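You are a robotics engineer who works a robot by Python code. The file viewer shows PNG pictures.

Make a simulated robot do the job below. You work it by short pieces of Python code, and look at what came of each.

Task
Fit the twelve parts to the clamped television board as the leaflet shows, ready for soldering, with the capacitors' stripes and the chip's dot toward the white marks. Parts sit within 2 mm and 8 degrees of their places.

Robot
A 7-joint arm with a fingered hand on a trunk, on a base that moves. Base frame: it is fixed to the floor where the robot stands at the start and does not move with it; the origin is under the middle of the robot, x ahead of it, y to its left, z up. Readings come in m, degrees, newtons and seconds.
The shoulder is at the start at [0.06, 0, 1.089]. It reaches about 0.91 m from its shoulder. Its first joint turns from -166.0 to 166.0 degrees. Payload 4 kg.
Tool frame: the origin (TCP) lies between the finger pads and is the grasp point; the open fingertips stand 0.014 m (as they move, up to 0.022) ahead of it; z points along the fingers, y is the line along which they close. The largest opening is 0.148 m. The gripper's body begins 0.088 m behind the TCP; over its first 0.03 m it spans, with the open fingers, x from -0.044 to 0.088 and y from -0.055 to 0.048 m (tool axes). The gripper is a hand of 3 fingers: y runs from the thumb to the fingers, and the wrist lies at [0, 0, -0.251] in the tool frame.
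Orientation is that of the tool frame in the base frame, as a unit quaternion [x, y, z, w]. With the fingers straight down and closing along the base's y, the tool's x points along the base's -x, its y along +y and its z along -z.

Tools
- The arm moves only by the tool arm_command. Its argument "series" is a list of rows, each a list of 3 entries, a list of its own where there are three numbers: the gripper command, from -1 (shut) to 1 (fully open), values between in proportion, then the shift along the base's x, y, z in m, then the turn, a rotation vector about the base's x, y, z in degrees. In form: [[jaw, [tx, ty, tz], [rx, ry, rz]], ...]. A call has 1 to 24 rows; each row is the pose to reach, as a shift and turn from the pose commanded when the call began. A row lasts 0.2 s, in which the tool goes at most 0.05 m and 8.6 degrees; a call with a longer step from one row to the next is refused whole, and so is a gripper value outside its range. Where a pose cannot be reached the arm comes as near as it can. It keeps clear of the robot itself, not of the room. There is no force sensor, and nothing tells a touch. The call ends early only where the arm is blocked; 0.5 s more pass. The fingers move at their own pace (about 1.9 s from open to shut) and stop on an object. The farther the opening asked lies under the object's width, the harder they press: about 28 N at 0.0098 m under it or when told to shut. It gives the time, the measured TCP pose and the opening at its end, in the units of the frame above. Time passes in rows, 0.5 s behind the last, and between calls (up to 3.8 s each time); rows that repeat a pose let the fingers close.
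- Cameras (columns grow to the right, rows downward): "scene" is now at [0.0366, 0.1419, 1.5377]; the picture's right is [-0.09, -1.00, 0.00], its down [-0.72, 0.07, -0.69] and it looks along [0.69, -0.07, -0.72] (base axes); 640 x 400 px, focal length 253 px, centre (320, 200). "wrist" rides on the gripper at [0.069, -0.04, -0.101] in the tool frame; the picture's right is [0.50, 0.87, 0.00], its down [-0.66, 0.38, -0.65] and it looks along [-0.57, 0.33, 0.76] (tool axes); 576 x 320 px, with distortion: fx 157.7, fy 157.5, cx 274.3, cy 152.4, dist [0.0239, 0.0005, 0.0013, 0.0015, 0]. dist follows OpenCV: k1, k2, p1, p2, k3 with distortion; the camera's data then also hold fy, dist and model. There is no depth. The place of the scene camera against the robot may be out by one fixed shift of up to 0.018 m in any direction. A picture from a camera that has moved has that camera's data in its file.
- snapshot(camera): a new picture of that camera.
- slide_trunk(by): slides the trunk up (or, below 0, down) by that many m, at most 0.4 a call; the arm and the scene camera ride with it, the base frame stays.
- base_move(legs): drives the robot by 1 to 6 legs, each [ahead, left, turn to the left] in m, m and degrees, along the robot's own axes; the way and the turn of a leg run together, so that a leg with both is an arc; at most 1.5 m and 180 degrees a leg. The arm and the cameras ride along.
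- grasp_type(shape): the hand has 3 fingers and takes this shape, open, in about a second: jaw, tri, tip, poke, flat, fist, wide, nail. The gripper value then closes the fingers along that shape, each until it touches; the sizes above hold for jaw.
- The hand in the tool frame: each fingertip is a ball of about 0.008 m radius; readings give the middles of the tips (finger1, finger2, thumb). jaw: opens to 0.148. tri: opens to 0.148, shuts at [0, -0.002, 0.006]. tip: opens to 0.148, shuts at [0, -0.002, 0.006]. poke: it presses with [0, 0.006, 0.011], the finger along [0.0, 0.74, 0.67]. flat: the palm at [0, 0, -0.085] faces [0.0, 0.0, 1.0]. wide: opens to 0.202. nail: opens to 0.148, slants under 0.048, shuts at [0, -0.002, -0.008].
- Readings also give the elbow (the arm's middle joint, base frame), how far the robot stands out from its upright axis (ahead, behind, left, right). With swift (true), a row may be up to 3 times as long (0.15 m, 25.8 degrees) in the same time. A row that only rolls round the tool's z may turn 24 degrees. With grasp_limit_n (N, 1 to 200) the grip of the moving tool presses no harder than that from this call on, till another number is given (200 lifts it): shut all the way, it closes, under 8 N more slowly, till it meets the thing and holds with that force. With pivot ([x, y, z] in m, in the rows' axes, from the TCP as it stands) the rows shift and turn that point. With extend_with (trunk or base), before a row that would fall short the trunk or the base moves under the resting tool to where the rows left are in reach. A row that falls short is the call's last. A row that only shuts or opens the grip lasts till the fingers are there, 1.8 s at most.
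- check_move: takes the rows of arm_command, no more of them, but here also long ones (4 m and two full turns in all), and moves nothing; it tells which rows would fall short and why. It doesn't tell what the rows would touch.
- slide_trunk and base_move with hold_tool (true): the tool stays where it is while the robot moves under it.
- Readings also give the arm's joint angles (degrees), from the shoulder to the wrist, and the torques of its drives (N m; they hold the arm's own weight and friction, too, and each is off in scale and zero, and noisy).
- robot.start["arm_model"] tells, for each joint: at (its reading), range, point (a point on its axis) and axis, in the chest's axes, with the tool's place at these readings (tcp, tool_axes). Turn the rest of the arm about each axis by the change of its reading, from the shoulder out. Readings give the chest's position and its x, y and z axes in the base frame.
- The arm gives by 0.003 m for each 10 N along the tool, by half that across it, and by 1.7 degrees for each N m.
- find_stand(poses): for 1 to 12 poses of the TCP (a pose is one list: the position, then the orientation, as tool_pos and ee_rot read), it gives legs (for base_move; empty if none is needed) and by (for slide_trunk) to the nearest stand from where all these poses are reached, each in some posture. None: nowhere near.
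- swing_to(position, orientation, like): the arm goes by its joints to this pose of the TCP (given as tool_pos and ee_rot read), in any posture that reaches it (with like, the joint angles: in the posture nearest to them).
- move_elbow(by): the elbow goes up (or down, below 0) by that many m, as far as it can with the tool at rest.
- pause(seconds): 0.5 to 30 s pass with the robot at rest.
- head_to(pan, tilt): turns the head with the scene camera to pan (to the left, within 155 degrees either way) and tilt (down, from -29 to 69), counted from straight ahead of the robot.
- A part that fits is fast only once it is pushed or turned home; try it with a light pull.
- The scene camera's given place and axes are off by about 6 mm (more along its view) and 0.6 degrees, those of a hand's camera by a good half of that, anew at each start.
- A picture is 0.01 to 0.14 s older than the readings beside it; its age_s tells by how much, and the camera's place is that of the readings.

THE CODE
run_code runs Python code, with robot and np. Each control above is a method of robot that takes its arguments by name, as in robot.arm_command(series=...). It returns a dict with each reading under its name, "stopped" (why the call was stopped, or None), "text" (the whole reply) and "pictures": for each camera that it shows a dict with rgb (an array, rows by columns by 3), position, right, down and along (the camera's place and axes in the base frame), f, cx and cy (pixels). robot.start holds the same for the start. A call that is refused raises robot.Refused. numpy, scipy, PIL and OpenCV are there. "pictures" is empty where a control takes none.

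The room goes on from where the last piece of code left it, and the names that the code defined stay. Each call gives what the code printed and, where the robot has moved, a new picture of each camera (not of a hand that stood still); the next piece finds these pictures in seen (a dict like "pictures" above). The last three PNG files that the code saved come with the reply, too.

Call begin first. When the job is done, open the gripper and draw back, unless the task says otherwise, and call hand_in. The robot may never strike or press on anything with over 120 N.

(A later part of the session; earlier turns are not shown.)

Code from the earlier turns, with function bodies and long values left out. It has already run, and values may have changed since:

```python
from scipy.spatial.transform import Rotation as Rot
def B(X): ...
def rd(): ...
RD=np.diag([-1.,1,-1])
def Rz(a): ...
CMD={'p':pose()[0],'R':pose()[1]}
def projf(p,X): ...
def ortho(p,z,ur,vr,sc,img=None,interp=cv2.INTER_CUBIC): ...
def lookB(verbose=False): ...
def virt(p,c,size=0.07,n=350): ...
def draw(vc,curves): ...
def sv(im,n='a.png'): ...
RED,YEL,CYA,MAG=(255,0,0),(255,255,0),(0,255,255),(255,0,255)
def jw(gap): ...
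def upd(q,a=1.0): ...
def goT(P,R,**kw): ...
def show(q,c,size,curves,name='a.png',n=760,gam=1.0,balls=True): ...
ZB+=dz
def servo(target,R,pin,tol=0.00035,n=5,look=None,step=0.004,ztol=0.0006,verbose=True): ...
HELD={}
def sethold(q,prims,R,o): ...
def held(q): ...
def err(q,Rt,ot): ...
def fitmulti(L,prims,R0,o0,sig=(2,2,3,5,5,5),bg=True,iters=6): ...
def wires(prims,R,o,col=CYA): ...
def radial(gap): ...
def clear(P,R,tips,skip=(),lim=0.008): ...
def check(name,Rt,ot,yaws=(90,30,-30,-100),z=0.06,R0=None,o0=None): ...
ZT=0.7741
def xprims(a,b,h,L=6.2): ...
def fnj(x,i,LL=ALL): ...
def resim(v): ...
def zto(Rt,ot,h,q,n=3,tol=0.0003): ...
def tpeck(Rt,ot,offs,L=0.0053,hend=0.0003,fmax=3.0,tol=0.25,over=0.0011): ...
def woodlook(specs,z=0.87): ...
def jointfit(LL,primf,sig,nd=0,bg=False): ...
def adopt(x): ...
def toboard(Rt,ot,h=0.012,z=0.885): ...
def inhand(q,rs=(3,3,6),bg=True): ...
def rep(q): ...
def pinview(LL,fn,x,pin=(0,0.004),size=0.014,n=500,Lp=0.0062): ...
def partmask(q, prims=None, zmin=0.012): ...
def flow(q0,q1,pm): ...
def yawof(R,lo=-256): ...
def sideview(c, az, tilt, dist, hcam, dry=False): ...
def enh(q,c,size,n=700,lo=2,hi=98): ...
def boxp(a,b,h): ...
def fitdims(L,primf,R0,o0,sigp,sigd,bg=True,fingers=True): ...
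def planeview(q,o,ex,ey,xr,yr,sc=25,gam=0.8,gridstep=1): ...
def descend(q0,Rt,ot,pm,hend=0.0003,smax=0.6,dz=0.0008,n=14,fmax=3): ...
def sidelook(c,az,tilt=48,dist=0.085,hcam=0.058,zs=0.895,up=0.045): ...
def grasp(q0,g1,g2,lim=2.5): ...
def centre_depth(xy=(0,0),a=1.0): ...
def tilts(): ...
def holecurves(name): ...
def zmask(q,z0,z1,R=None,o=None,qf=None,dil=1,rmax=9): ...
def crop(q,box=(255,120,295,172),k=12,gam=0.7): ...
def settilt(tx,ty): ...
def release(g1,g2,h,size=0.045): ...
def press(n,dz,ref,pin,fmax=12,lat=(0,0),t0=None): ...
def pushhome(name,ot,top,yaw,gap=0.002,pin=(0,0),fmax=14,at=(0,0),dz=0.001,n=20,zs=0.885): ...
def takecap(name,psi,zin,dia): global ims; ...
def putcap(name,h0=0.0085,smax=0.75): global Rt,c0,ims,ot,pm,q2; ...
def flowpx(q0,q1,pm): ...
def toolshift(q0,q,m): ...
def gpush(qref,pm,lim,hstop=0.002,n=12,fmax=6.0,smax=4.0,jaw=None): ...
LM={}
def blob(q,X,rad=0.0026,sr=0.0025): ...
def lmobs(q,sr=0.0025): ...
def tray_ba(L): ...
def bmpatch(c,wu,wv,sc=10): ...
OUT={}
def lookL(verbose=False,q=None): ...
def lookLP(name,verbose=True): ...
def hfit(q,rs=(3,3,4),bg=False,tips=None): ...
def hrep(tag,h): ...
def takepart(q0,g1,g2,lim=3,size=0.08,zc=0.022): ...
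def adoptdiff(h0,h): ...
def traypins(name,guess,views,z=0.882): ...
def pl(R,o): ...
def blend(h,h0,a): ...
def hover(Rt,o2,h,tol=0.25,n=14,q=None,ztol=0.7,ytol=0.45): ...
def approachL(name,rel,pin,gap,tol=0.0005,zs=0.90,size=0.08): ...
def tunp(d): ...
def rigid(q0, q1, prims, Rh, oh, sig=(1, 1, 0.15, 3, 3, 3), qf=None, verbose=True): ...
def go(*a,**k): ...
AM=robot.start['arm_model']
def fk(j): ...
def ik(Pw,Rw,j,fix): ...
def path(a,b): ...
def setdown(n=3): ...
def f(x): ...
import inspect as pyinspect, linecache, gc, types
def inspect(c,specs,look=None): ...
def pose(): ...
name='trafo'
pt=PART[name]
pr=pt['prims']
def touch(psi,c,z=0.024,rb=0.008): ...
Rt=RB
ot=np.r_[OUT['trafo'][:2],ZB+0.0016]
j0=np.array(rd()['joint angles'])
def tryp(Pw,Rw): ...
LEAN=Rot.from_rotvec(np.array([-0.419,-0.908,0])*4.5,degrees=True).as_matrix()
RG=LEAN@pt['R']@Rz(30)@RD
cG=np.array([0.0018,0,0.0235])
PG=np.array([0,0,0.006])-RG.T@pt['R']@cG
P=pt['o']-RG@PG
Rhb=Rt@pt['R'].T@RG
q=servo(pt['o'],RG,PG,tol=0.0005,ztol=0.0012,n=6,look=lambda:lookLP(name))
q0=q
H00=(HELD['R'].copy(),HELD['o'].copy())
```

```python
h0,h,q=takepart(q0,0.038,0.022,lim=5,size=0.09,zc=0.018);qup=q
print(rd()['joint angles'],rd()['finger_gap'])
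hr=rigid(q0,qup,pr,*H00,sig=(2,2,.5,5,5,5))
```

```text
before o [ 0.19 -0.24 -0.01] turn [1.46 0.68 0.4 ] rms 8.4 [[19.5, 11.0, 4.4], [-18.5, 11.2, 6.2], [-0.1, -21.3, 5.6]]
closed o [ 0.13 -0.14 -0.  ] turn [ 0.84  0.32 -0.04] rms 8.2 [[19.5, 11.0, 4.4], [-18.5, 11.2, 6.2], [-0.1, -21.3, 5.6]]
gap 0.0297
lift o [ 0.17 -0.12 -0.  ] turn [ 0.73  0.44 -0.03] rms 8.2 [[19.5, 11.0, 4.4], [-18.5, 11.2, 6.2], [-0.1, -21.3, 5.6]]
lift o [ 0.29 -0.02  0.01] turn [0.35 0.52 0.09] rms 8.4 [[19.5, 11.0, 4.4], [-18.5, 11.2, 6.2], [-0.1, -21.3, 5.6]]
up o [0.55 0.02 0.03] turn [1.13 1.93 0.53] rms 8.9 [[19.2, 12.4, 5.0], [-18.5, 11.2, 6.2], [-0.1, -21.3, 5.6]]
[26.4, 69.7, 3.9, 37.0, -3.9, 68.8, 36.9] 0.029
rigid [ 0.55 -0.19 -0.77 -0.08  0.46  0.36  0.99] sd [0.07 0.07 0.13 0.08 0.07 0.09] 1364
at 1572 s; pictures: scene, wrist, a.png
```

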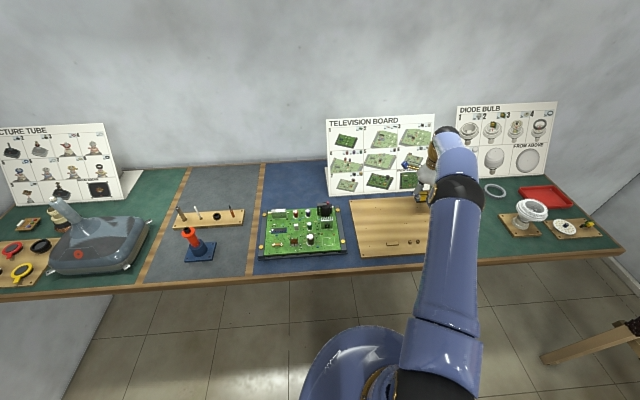

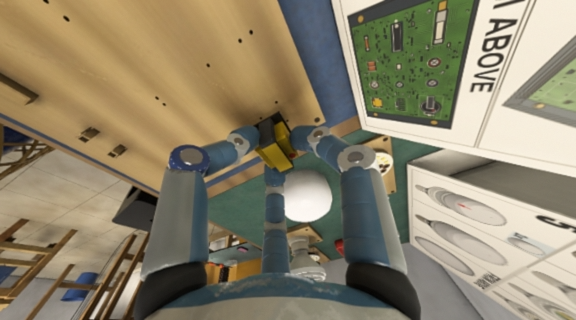

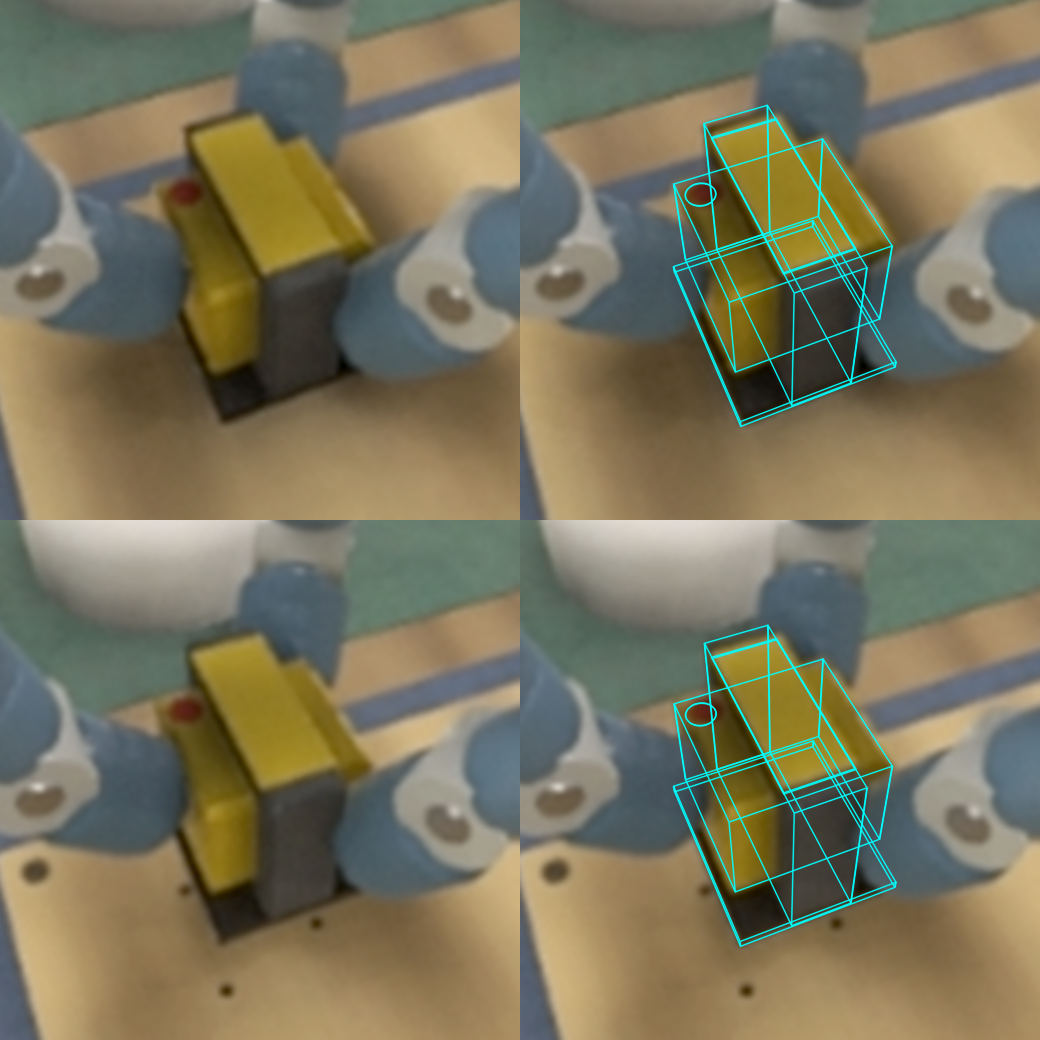

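```python
pins=np.array([[12,-6,0],[-12,13,0],[-12,-13,0]])*1e-3
qL=lookL(True,q=qup)
for i,p_ in enumerate(pins): LM['trafo',i]=np.r_[(pt['o']+pt['R']@p_)[:2],ZT]
ob=lmobs(qL,0.003)
for k,u in ob:
    X=LM[k];J=np.array([projf(qL,(X+d_)[None])[0]-projf(qL,X[None])[0] for d_ in([.001,0,0],[0,.001,0])]).T
    print(k,np.linalg.solve(J,u-projf(qL,X[None])[0]).round(2))
print(hr)
hr2=rigid(q0,qup,pr,*H00,sig=(2,2,.15,5,5,5))
```

```text
lookL ['red', 'red', 'big', 'scr', 'tuner', 'tuner', 'tuner'] [0.44 0.6  0.67] 0.6
('red', 1) [-0.04 -0.02]
('red', -1) [-0.01 -0.04]
('big', 1) [0.05 0.01]
('scr', 0) [0.26 0.04]
('tuner', 0) [0.06 0.03]
('tuner', 1) [-0.03  0.01]
('tuner', 2) [-0.06 -0.02]
('trafo', 1) [-3.67 -0.36]
('trafo', 2) [-0.14 -0.16]
(array([[-0.8602, -0.5085,  0.0385],
       [-0.5056,  0.8603,  0.0657],
       [-0.0665,  0.037 , -0.9971]]), array([ 0.001 , -0.0009,  0.0291]))
rigid [ 0.35 -0.04 -0.38 -0.09  0.55  0.34  0.98] sd [0.06 0.06 0.1  0.08 0.07 0.09] 1364
at 1572 s; pictures: none, as the robot has not moved
```

```python
hc=[(np.array([LM['trafo',i]+[0.0016*np.cos(a),0.0016*np.sin(a),0] for a in np.linspace(0,6.3,20)]),RED) for i in range(3)]
HELD['R'],HELD['o']=hr2[0].copy(),hr2[1].copy();Hup=(HELD['R'].copy(),HELD['o'].copy())
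R,o=held(qL)
show(qL,o+[0,0,0.008],0.08,wires(pr,R,o)+hc,gam=0.75,balls=False,n=760)
for i in range(3): del LM['trafo',i]
```

```text
at 1572 s; pictures: a.png
```

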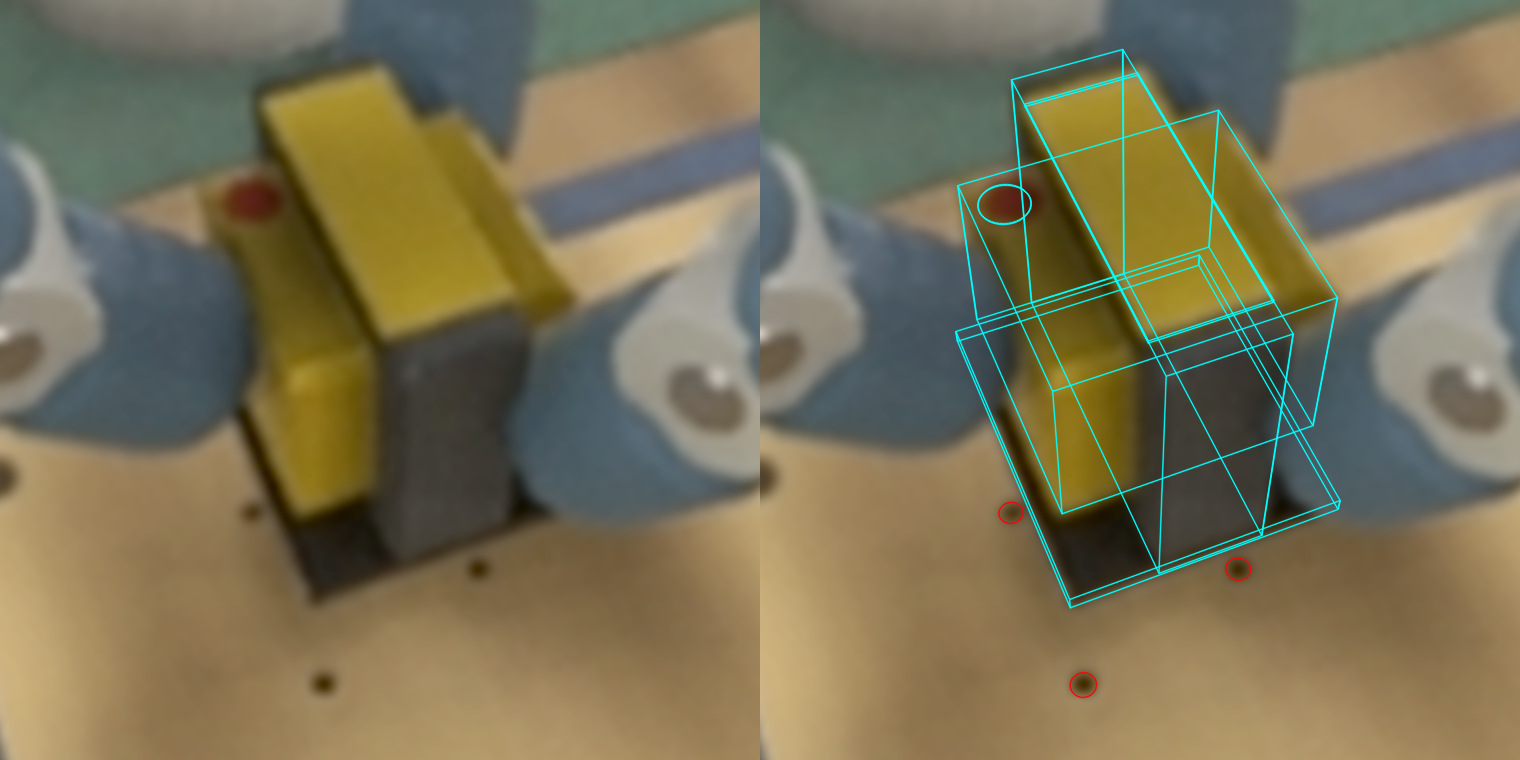

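```python
pt['pins']=pins
Rh=Rt@HELD['R'].T;Pb=ot-Rh@HELD['o'];print(Pb,clear(Pb,Rh,rd()['fingertips'],['trafo'],lim=0.012))
go([0.79,-0.31,0.855],step=0.015,hold=0)
R0_=CMD['R'].copy()
go([0.75,-0.22,0.875],Rz(90)@R0_,step=0.02,hold=0)
goT([0.71,-0.12,0.89],Rh,step=0.02,hold=0);print(rd()['joint angles'],rd()['elbow'])
goT([Pb[0],Pb[1],0.89],Rh,step=0.025,hold=2);q=lookB();upd(q);print(q['n'],rd()['joint angles'],rd()['finger_gap'])
goT(Pb+[0,0,0.028],Rh,hold=3,step=0.015);q=lookB();upd(q);err(q,Rt,ot);print(q['n'])
hr=rigid(qup,q,pr,*Hup)
R,o=held(q);show(q,o+[0,0,0.008],0.10,wires(pr,R,o)+holecurves('trafo'),gam=0.75,balls=False);
```

```text
[0.6962 0.0147 0.8205] {('big', 1): np.float64(11.3)}
[40.7, 45.9, 49.7, 93.3, -35.9, 62.4, -100.3] [0.4863, -0.0778, 1.2765]
18 [26.1, 43.8, 49.6, 96.8, -34.3, 59.6, -84.6] 0.0287
  part err mm [ 0.77  0.53 28.58] deg [-0.22 -0.22  0.12] tq -15.86 tips [[18.1, 10.6, 6.2], [-19.8, 10.2, 5.2], [-0.1, -21.3, 5.6]] t 1582.2
13
rigid [-0.3  -0.31  0.31 -0.08  0.02  0.03  0.89] sd [0.06 0.05 0.09 0.08 0.07 0.09] 1318
at 1582 s; pictures: scene, wrist, a.png
```

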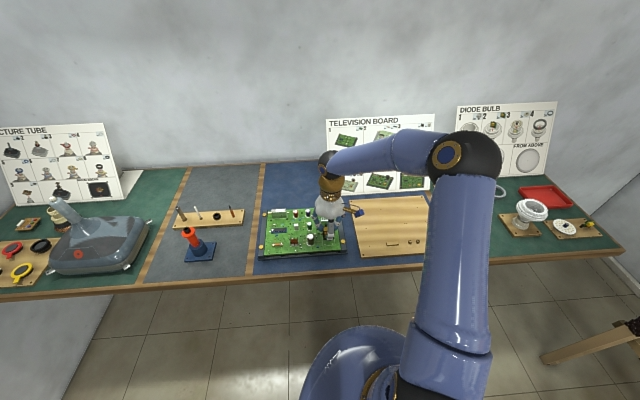

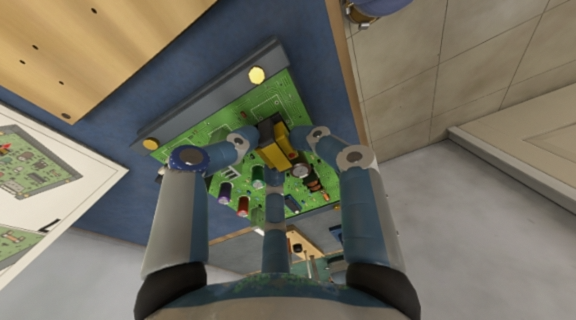

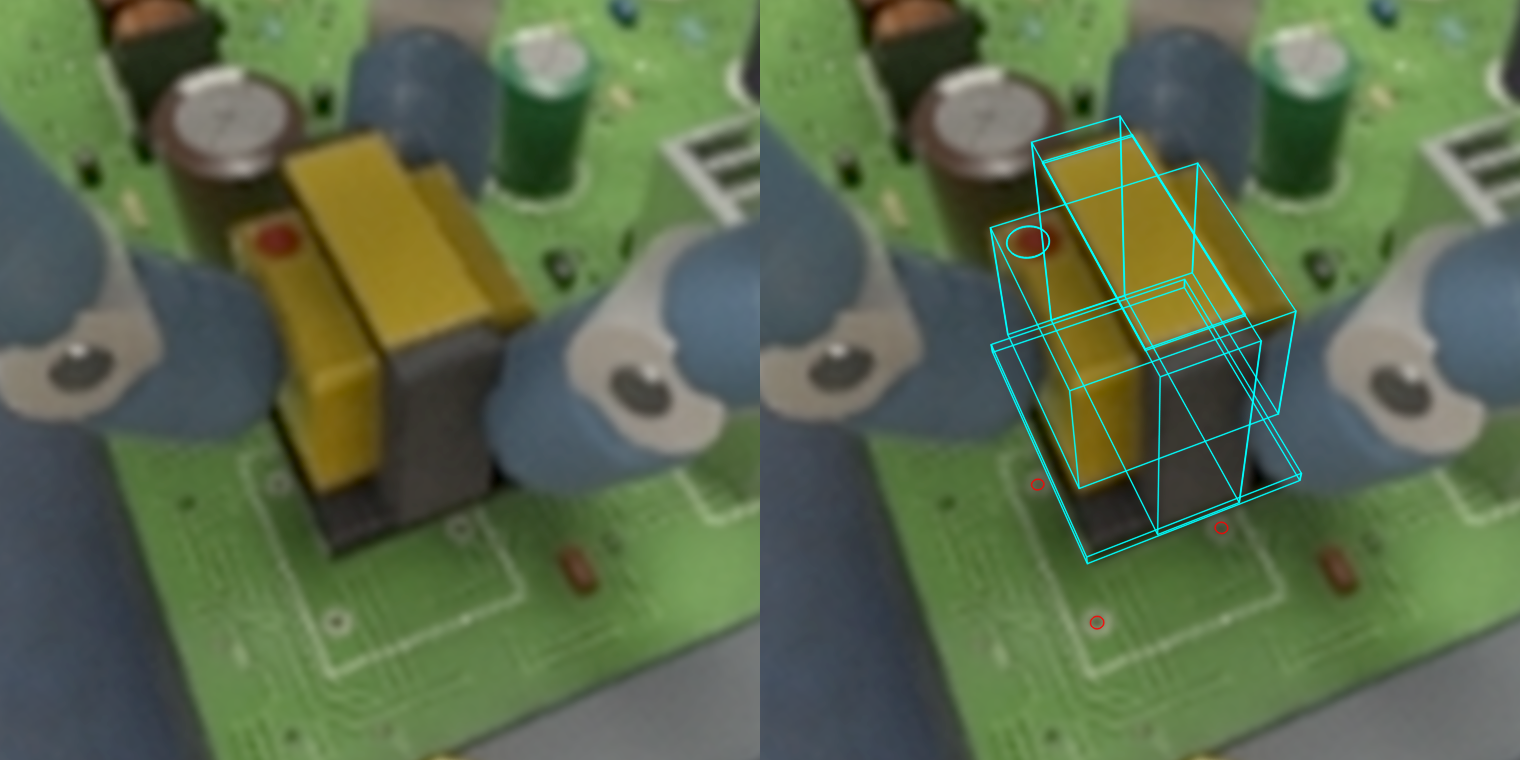

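```python
HELD['o']=0.3*Hup[1]+0.7*hr[1];HELD['R']=hr[0].copy()
q=hover(Rt,ot,0.0088,q=q,tol=0.3);print(q['n'])
for k in range(3): qq=lookB(True);err(qq,Rt,ot);print(qq['n'])
hr=rigid(qup,q,pr,*Hup)
R,o=held(q);show(q,o+[0,0,0.008],0.12,wires(pr,R,o)+holecurves('trafo'),gam=0.75,balls=False);
```

```text
hover [ 0.09 -0.34  8.84] [-0.2 -0.2  0.1] moves 10
5
loc n 5 / 7 med 0.23 shift mm [0.19 0.42 0.02] deg [ 0.01 -0.04 -0.11]
  part err mm [ 0.08 -0.34  8.87] deg [-0.16 -0.2   0.12] tq -15.55 tips [[17.4, 11.0, 5.2], [-19.2, 9.7, 6.3], [-0.1, -21.3, 5.6]] t 1590.1
5
loc n 5 / 7 med 0.22 shift mm [ 0.21  0.45 -0.05] deg [ 0.   -0.03 -0.12]
  part err mm [ 0.09 -0.3   8.81] deg [-0.16 -0.2   0.13] tq -15.55 tips [[17.4, 11.0, 5.2], [-19.2, 9.7, 6.3], [-0.1, -21.3, 5.6]] t 1590.1
5
loc n 5 / 7 med 0.21 shift mm [0.19 0.43 0.03] deg [ 0.02 -0.04 -0.11]
  part err mm [ 0.08 -0.35  8.87] deg [-0.17 -0.2   0.12] tq -15.55 tips [[17.4, 11.0, 5.2], [-19.2, 9.7, 6.3], [-0.1, -21.3, 5.6]] t 1590.1
5
rigid [-0.04 -0.08  0.16 -0.71  0.85  0.28  0.88] sd [0.06 0.05 0.09 0.08 0.07 0.09] 1310
at 1590 s; pictures: scene, wrist, a.png
```

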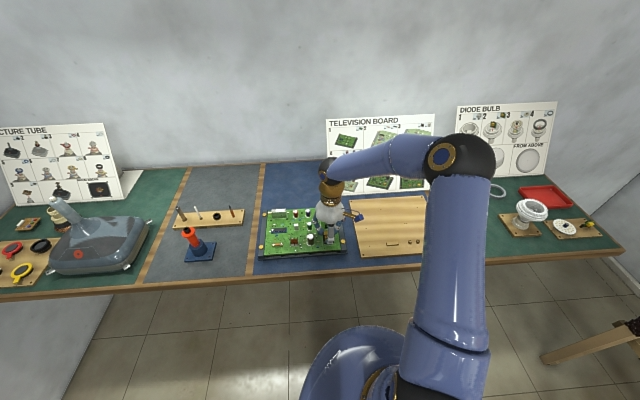

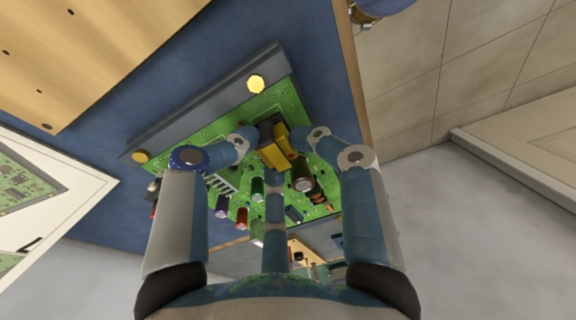

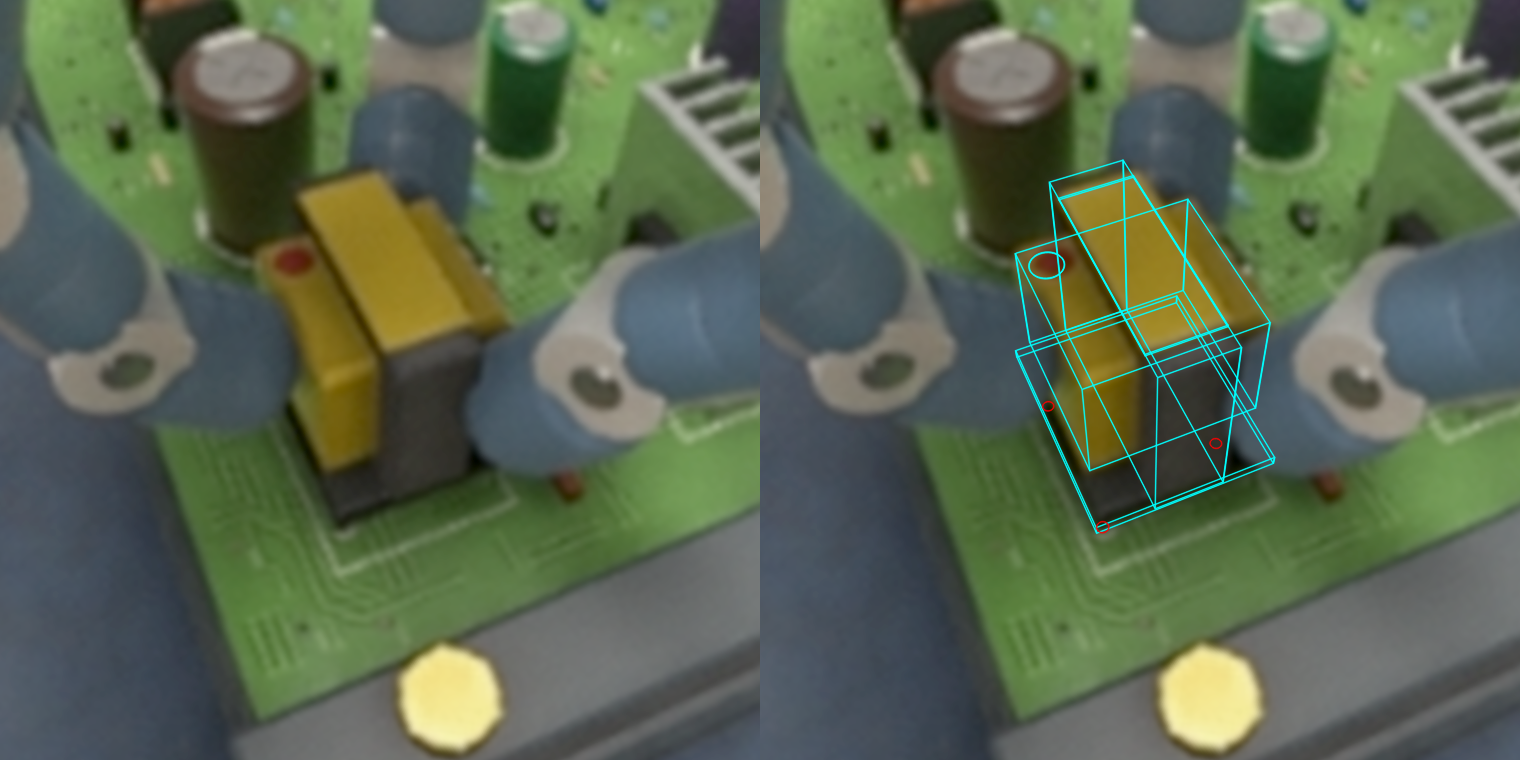

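```python
HELD['o']=hr[1].copy();HELD['R']=hr[0].copy();q=lookB();err(q,Rt,ot)
q2=q;pm=partmask(q2,zmin=0.015);print(len(pm[0]))
q=descend(q2,Rt,ot,pm)
R,o=held(q);show(q,o+[0,0,0.012],0.09,wires(pr,R,o),gam=0.7,balls=False,n=700);
```

```text
part err mm [-0.13 -0.29  8.9 ] deg [-0.03  0.85 -0.12] tq -15.55 tips [[17.4, 11.0, 5.2], [-19.2, 9.7, 6.3], [-0.1, -21.3, 5.6]] t 1590.1
1293
   [-0.1  -0.2   6.89] yaw -0.2 flow [-0.01  0.01] dtq -0.2 7
   [-0.02 -0.07  6.69] yaw -0.1 flow [-0.01  0.  ] dtq -0.2 7
   [-0.99  0.05  5.78] yaw -0.1 flow [-0.01  0.01] dtq -0.5 8
   [-0.9  -0.11  5.58] yaw -0.2 flow [ 0.03 -0.13] dtq -0.0 8
   [-0.75  0.03  5.71] yaw -0.2 flow [ 0.01 -0.36] dtq 0.7 6
   [-0.28  0.3   4.43] yaw -0.2 flow [ 0.35 -0.28] dtq 1.3 7
   [-0.11  0.07  4.35] yaw -0.2 flow [ 0.51 -0.12] dtq 1.6 7
   [-0.01  0.13  1.73] yaw -0.1 flow [-0.43 -0.47] dtq -0.4 8
   [-0.02  0.27  0.78] yaw -0.1 flow [-0.41 -0.44] dtq 0.5 7
   [-0.04  0.22  0.76] yaw -0.1 flow [-0.41 -0.42] dtq 0.1 6
   [-0.03 -0.77  0.71] yaw -0.1 flow [-0.34 -0.39] dtq 0.3 5
   [-0.04 -0.62  0.6 ] yaw -0.1 flow [-0.12 -0.43] dtq 1.0 5
at 1597 s; pictures: scene, wrist, a.png
```

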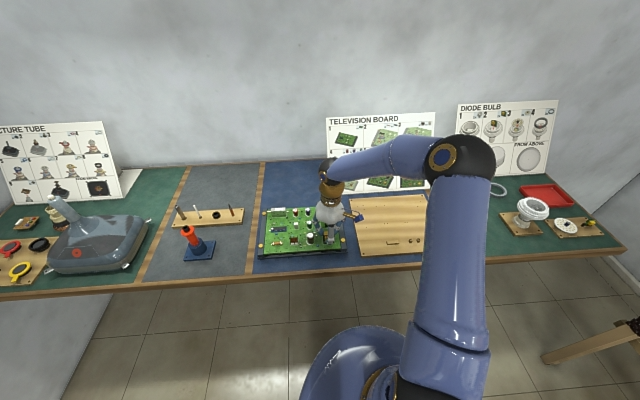

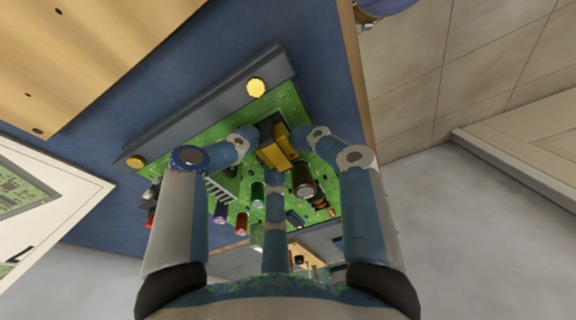

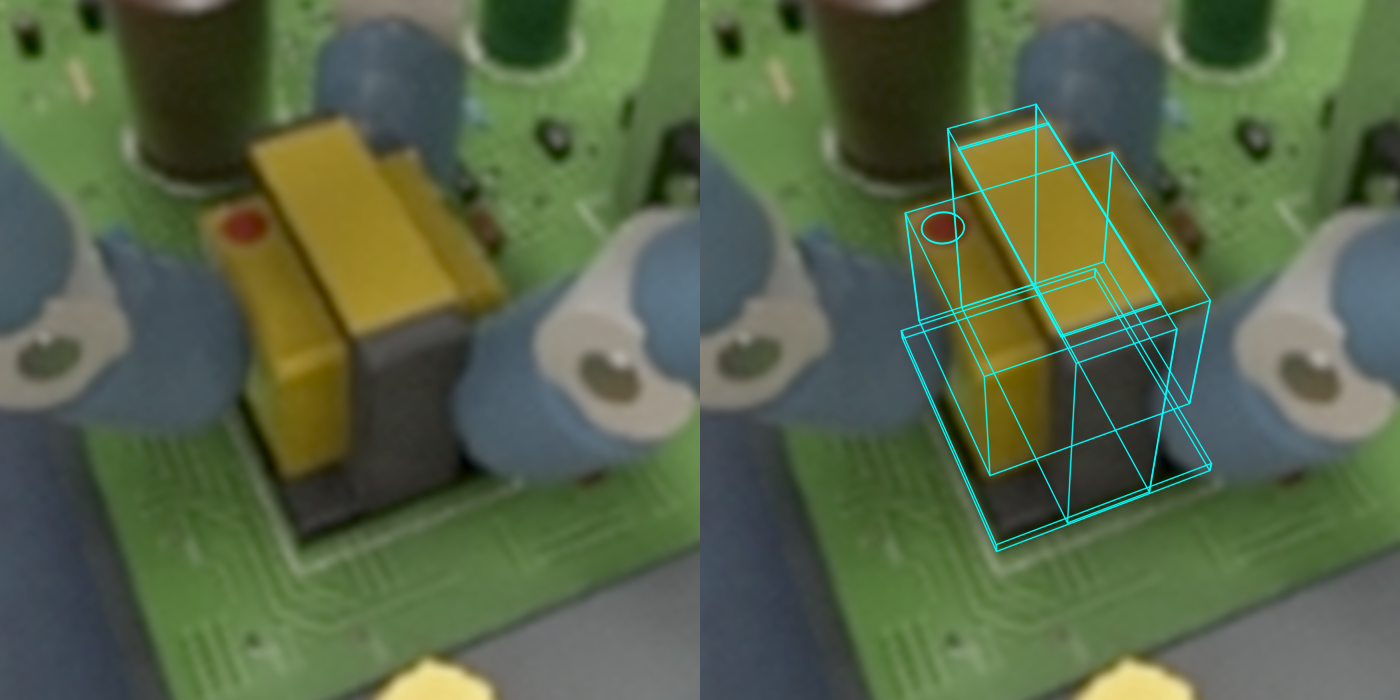

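```python
setdown(1)
qb=release(0.034,0.041,0.0003,size=0.09)
print(rd()['fingertips'],clear(qb['P'],qb['R'],qb['tips'],['trafo'],lim=0.012))
go(CMD['p']+[0,0,0.015],step=0.003,hold=1)
go([CMD['p'][0],CMD['p'][1],0.885],step=0.01,hold=1)
pt['R'],pt['o']=Rt,ot.copy()
go(jaw=0.6,hold=0)
L=check('trafo',Rt,ot,yaws=(30,-40,-110),z=0.085)
sv(np.vstack([np.hstack([virt(q,ot+[0,0,0.016],0.08,500)['rgb'] for q in L]),np.hstack([draw(virt(q,ot+[0,0,0.016],0.08,500),wires(pt['prims'],Rt,ot)) for q in L])]))
```

```text
[-0.02 -0.63  0.49] [-0.08 -0.44] 1.2
rel1 [ 2.28 -0.15]
rel2 [-0.05 -0.  ]
[[0.0242, 0.0135, 0.0055], [-0.0252, 0.0138, 0.0057], [0.0003, -0.0291, 0.0066]] {('big', 1): np.float64(9.6), ('cans', 1): np.float64(11.3)}
fit [-0.09 -0.09  0.27 -0.15 -0.13 -0.03] sd [0.06 0.09 0.08 0.19 0.14 0.16] rms 8.19 it 0
trafo offset mm [-0.09 -0.09  0.77] deg [-0.2 -0.1 -0. ] [21, 20, 23]
at 1611 s; pictures: scene, wrist, a.png
```

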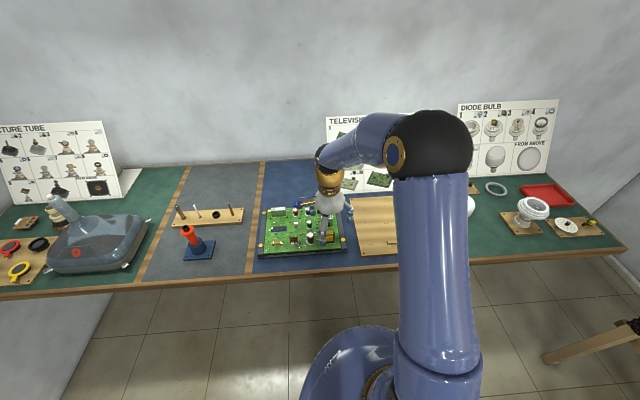

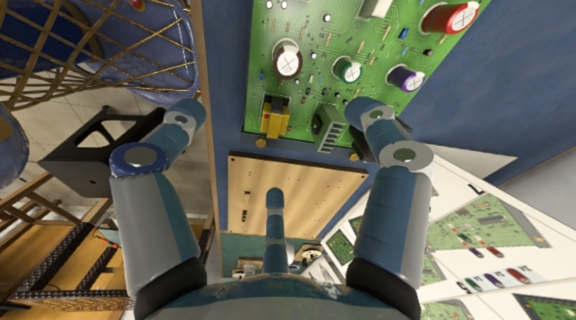

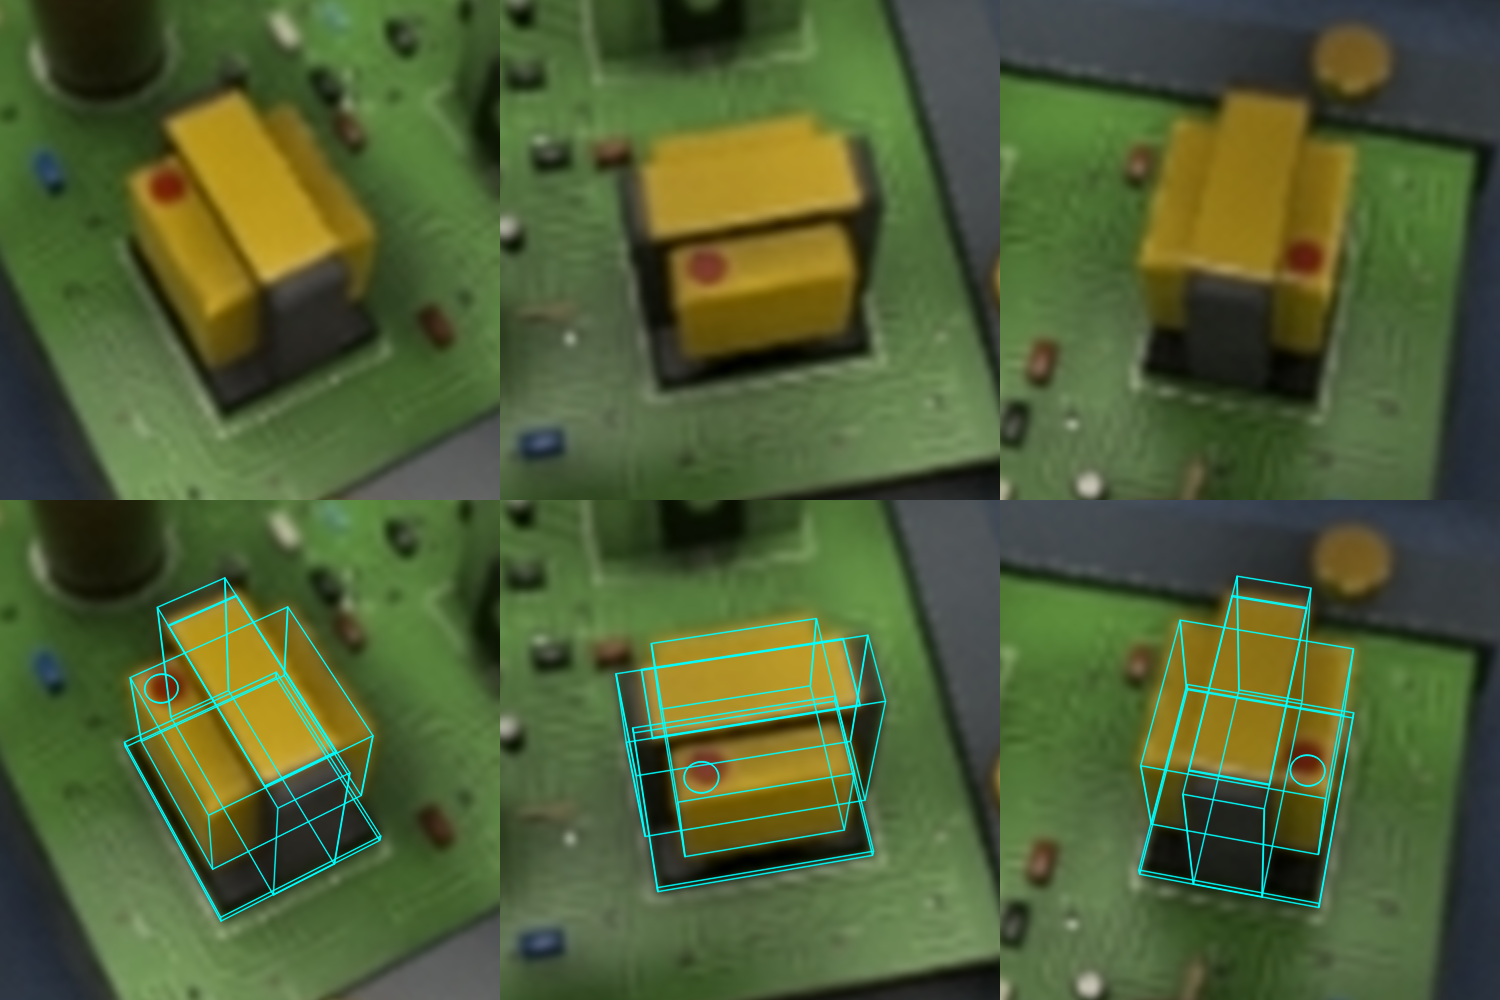

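```python
Lp=pushhome('trafo',ot,0.036,-90,gap=0.001,pin=(0,-0.0085),at=(0.0005,-0.001),fmax=14)
print(rd()['joint angles'])
go([CMD['p'][0],CMD['p'][1],0.885],step=0.015,hold=0)
go(jaw=0.6,hold=0)
L=check('trafo',Rt,ot,yaws=(-110,-40,30),z=0.085)
sv(np.vstack([np.hstack([virt(q,ot+[0,0,0.016],0.08,500)['rgb'] for q in L]),np.hstack([draw(virt(q,ot+[0,0,0.016],0.08,500),wires(pt['prims'],Rt,ot)) for q in L])]))
```

```text
clear {}
  err mm [ 0.1  -0.04  1.35] deg [-0.05 -0.11 -0.11] n 21 tq -15.34 -4.56
  err mm [ 0.05 -0.97 -0.04] deg [-0.04 -0.17 -0.14] n 22 tq -15.44 -4.61
  err mm [-0.95  0.32 -0.49] deg [0.   0.03 0.22] n 24 tq -15.5 -4.63
  err mm [ 0.18  0.3  -0.73] deg [-0.03  0.06  0.2 ] n 25 tq -15.46 -4.4
  pos [ 0.21 -0.61  3.93] lag [ 0.1 -0.9  0.9] F~ 0.7 n 21
  pos [ 0.24 -0.54  2.6 ] lag [ 0.2 -1.1  0.6] F~ 0.1 n 22
  pos [0.45 0.31 2.16] lag [ 0.5 -0.5  1.1] F~ 0.4 n 24
  pos [0.57 0.41 1.06] lag [ 0.8 -0.2  1. ] F~ 0.8 n 21
  pos [-0.39  0.02  0.8 ] lag [ 0.  -0.5  1.8] F~ 3.4 n 24
  pos [0.02 0.04 0.83] lag [ 0.5 -0.5  2.8] F~ 5.9 n 22
  pos [-0.43  0.03  0.56] lag [ 0.  -0.5  3.5] F~ 6.8 n 23
  pos [-0.71  0.06  0.29] lag [-0.3 -0.4  4.2] F~ 9.6 n 25
  pos [-0.46  0.13  0.51] lag [-0.3 -0.3  5.4] F~ 9.6 n 22
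  pos [-0.49  0.14  0.41] lag [-0.3 -0.3  6.3] F~ 11.6 n 22
  pos [-0.91  0.08  0.01] lag [-0.9 -0.3  7. ] F~ 14.4 n 25
[6.2, 35.1, 21.3, 98.1, -15.9, 49.8, 22.6]
fit [-0.14 -0.05  0.09  0.13  0.03  0.32] sd [0.07 0.1  0.08 0.19 0.15 0.18] rms 8.04 it 0
trafo offset mm [-0.14 -0.05  0.59] deg [0.1 0.  0.3] [21, 19, 20]
at 1640 s; pictures: scene, wrist, a.png
```

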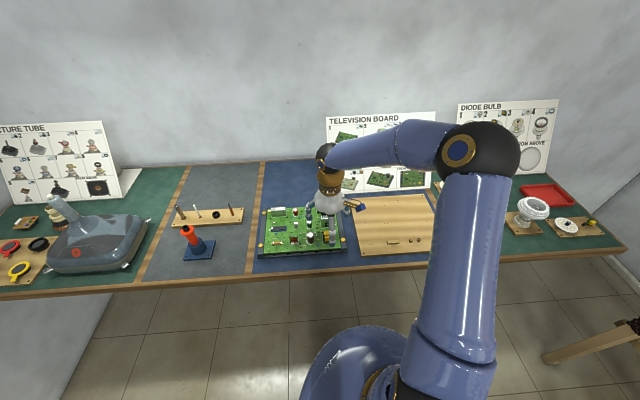

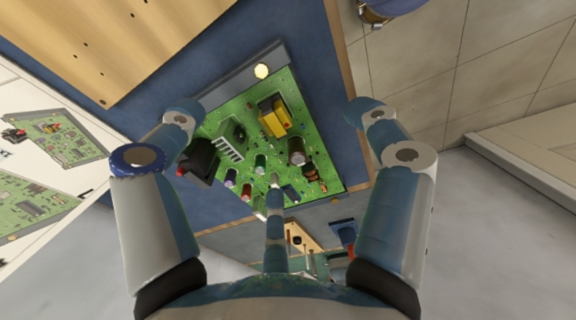

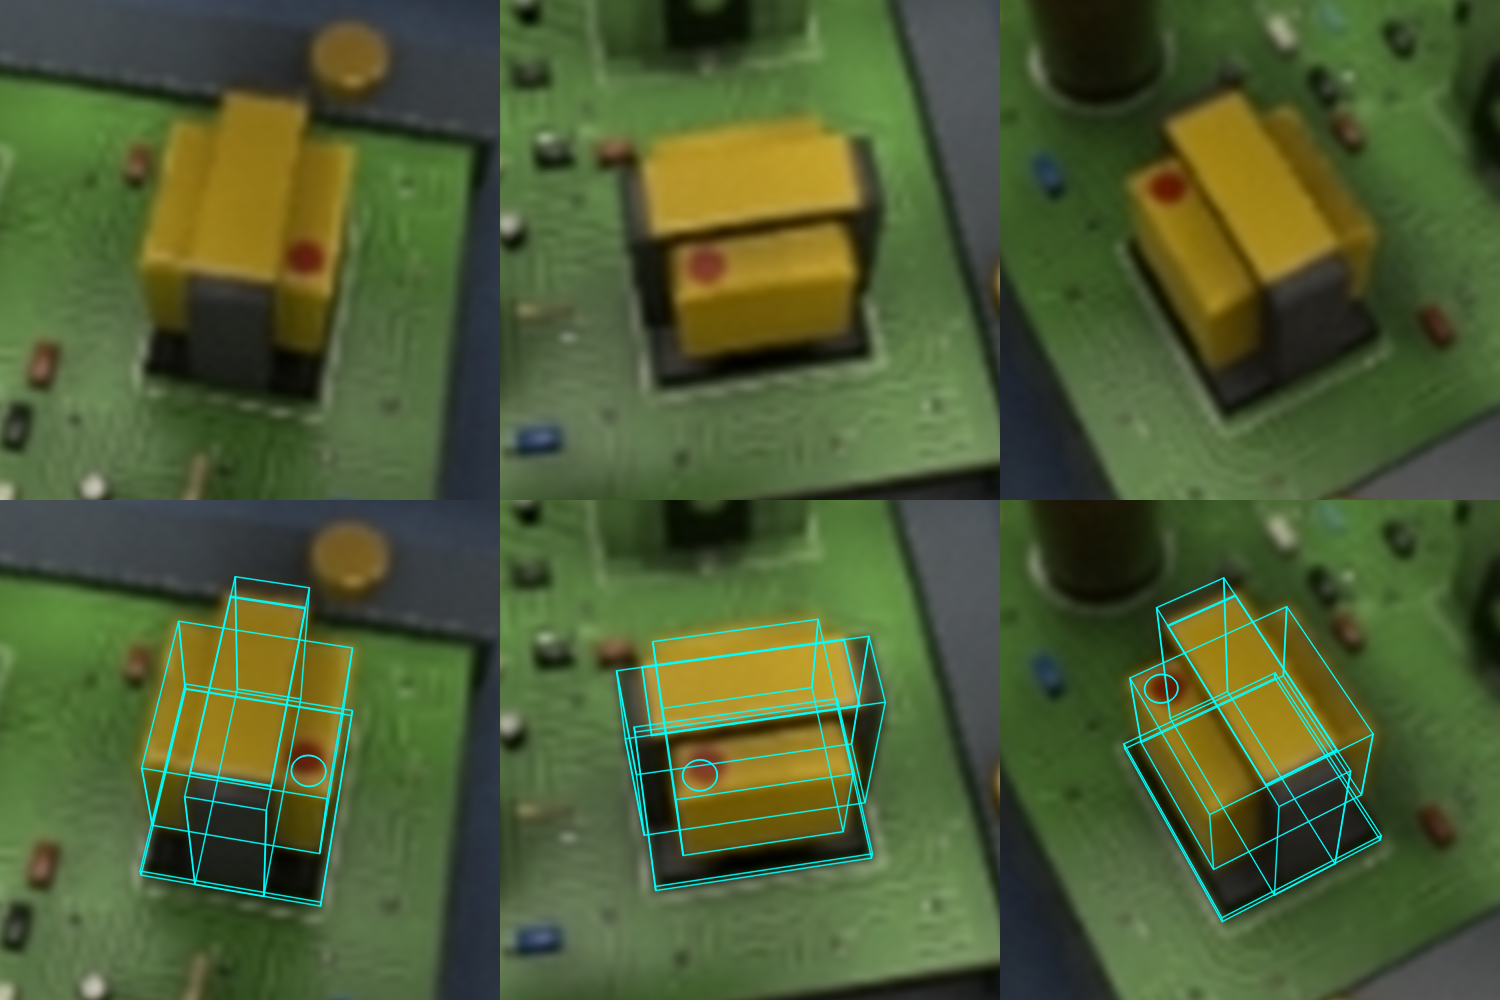

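```python
go([0.72,0.03,0.90],hold=0)
SV=[]
for (u_,v_,yw) in[(0.73,0.05,-30),(0.80,0.06,-30),(0.80,0.16,-30),(0.73,0.16,-30),(0.74,0.14,-120),(0.80,0.14,-120),(0.80,0.05,-120),(0.72,0.04,-120),(0.74,0.10,-200),(0.74,0.17,50),(0.80,0.17,50)]:
    goT([u_,v_,ZB+0.105],Rz(yw)@RD,hold=3);q=lookB();upd(q,0.5);SV.append(q)
print([q['n'] for q in SV])
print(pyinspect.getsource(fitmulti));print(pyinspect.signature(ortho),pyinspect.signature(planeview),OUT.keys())
c=np.array([0.755,0.10,ZB+0.01])
sv(np.vstack([np.hstack([virt(SV[i],cc,0.14,700)['rgb'] for i,cc in prs]) for prs in([(2,np.array([0.79,0.15,ZB+.01])),(1,np.array([0.79,0.045,ZB+.02]))],[(3,np.array([0.72,0.155,ZB+.01])),(0,np.array([0.72,0.045,ZB+.02]))])]))
```

```text
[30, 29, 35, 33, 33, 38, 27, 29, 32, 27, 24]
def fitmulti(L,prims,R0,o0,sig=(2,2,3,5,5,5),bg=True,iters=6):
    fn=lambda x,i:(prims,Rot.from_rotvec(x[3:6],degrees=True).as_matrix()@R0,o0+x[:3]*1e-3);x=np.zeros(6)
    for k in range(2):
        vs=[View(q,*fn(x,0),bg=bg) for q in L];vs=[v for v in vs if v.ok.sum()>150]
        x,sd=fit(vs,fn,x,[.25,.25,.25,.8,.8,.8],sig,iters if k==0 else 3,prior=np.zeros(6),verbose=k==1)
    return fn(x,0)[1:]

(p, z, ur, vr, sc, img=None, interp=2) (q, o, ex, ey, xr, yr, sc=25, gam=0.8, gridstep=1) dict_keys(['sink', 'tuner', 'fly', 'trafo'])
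at 1666 s; pictures: scene, wrist, a.png
```

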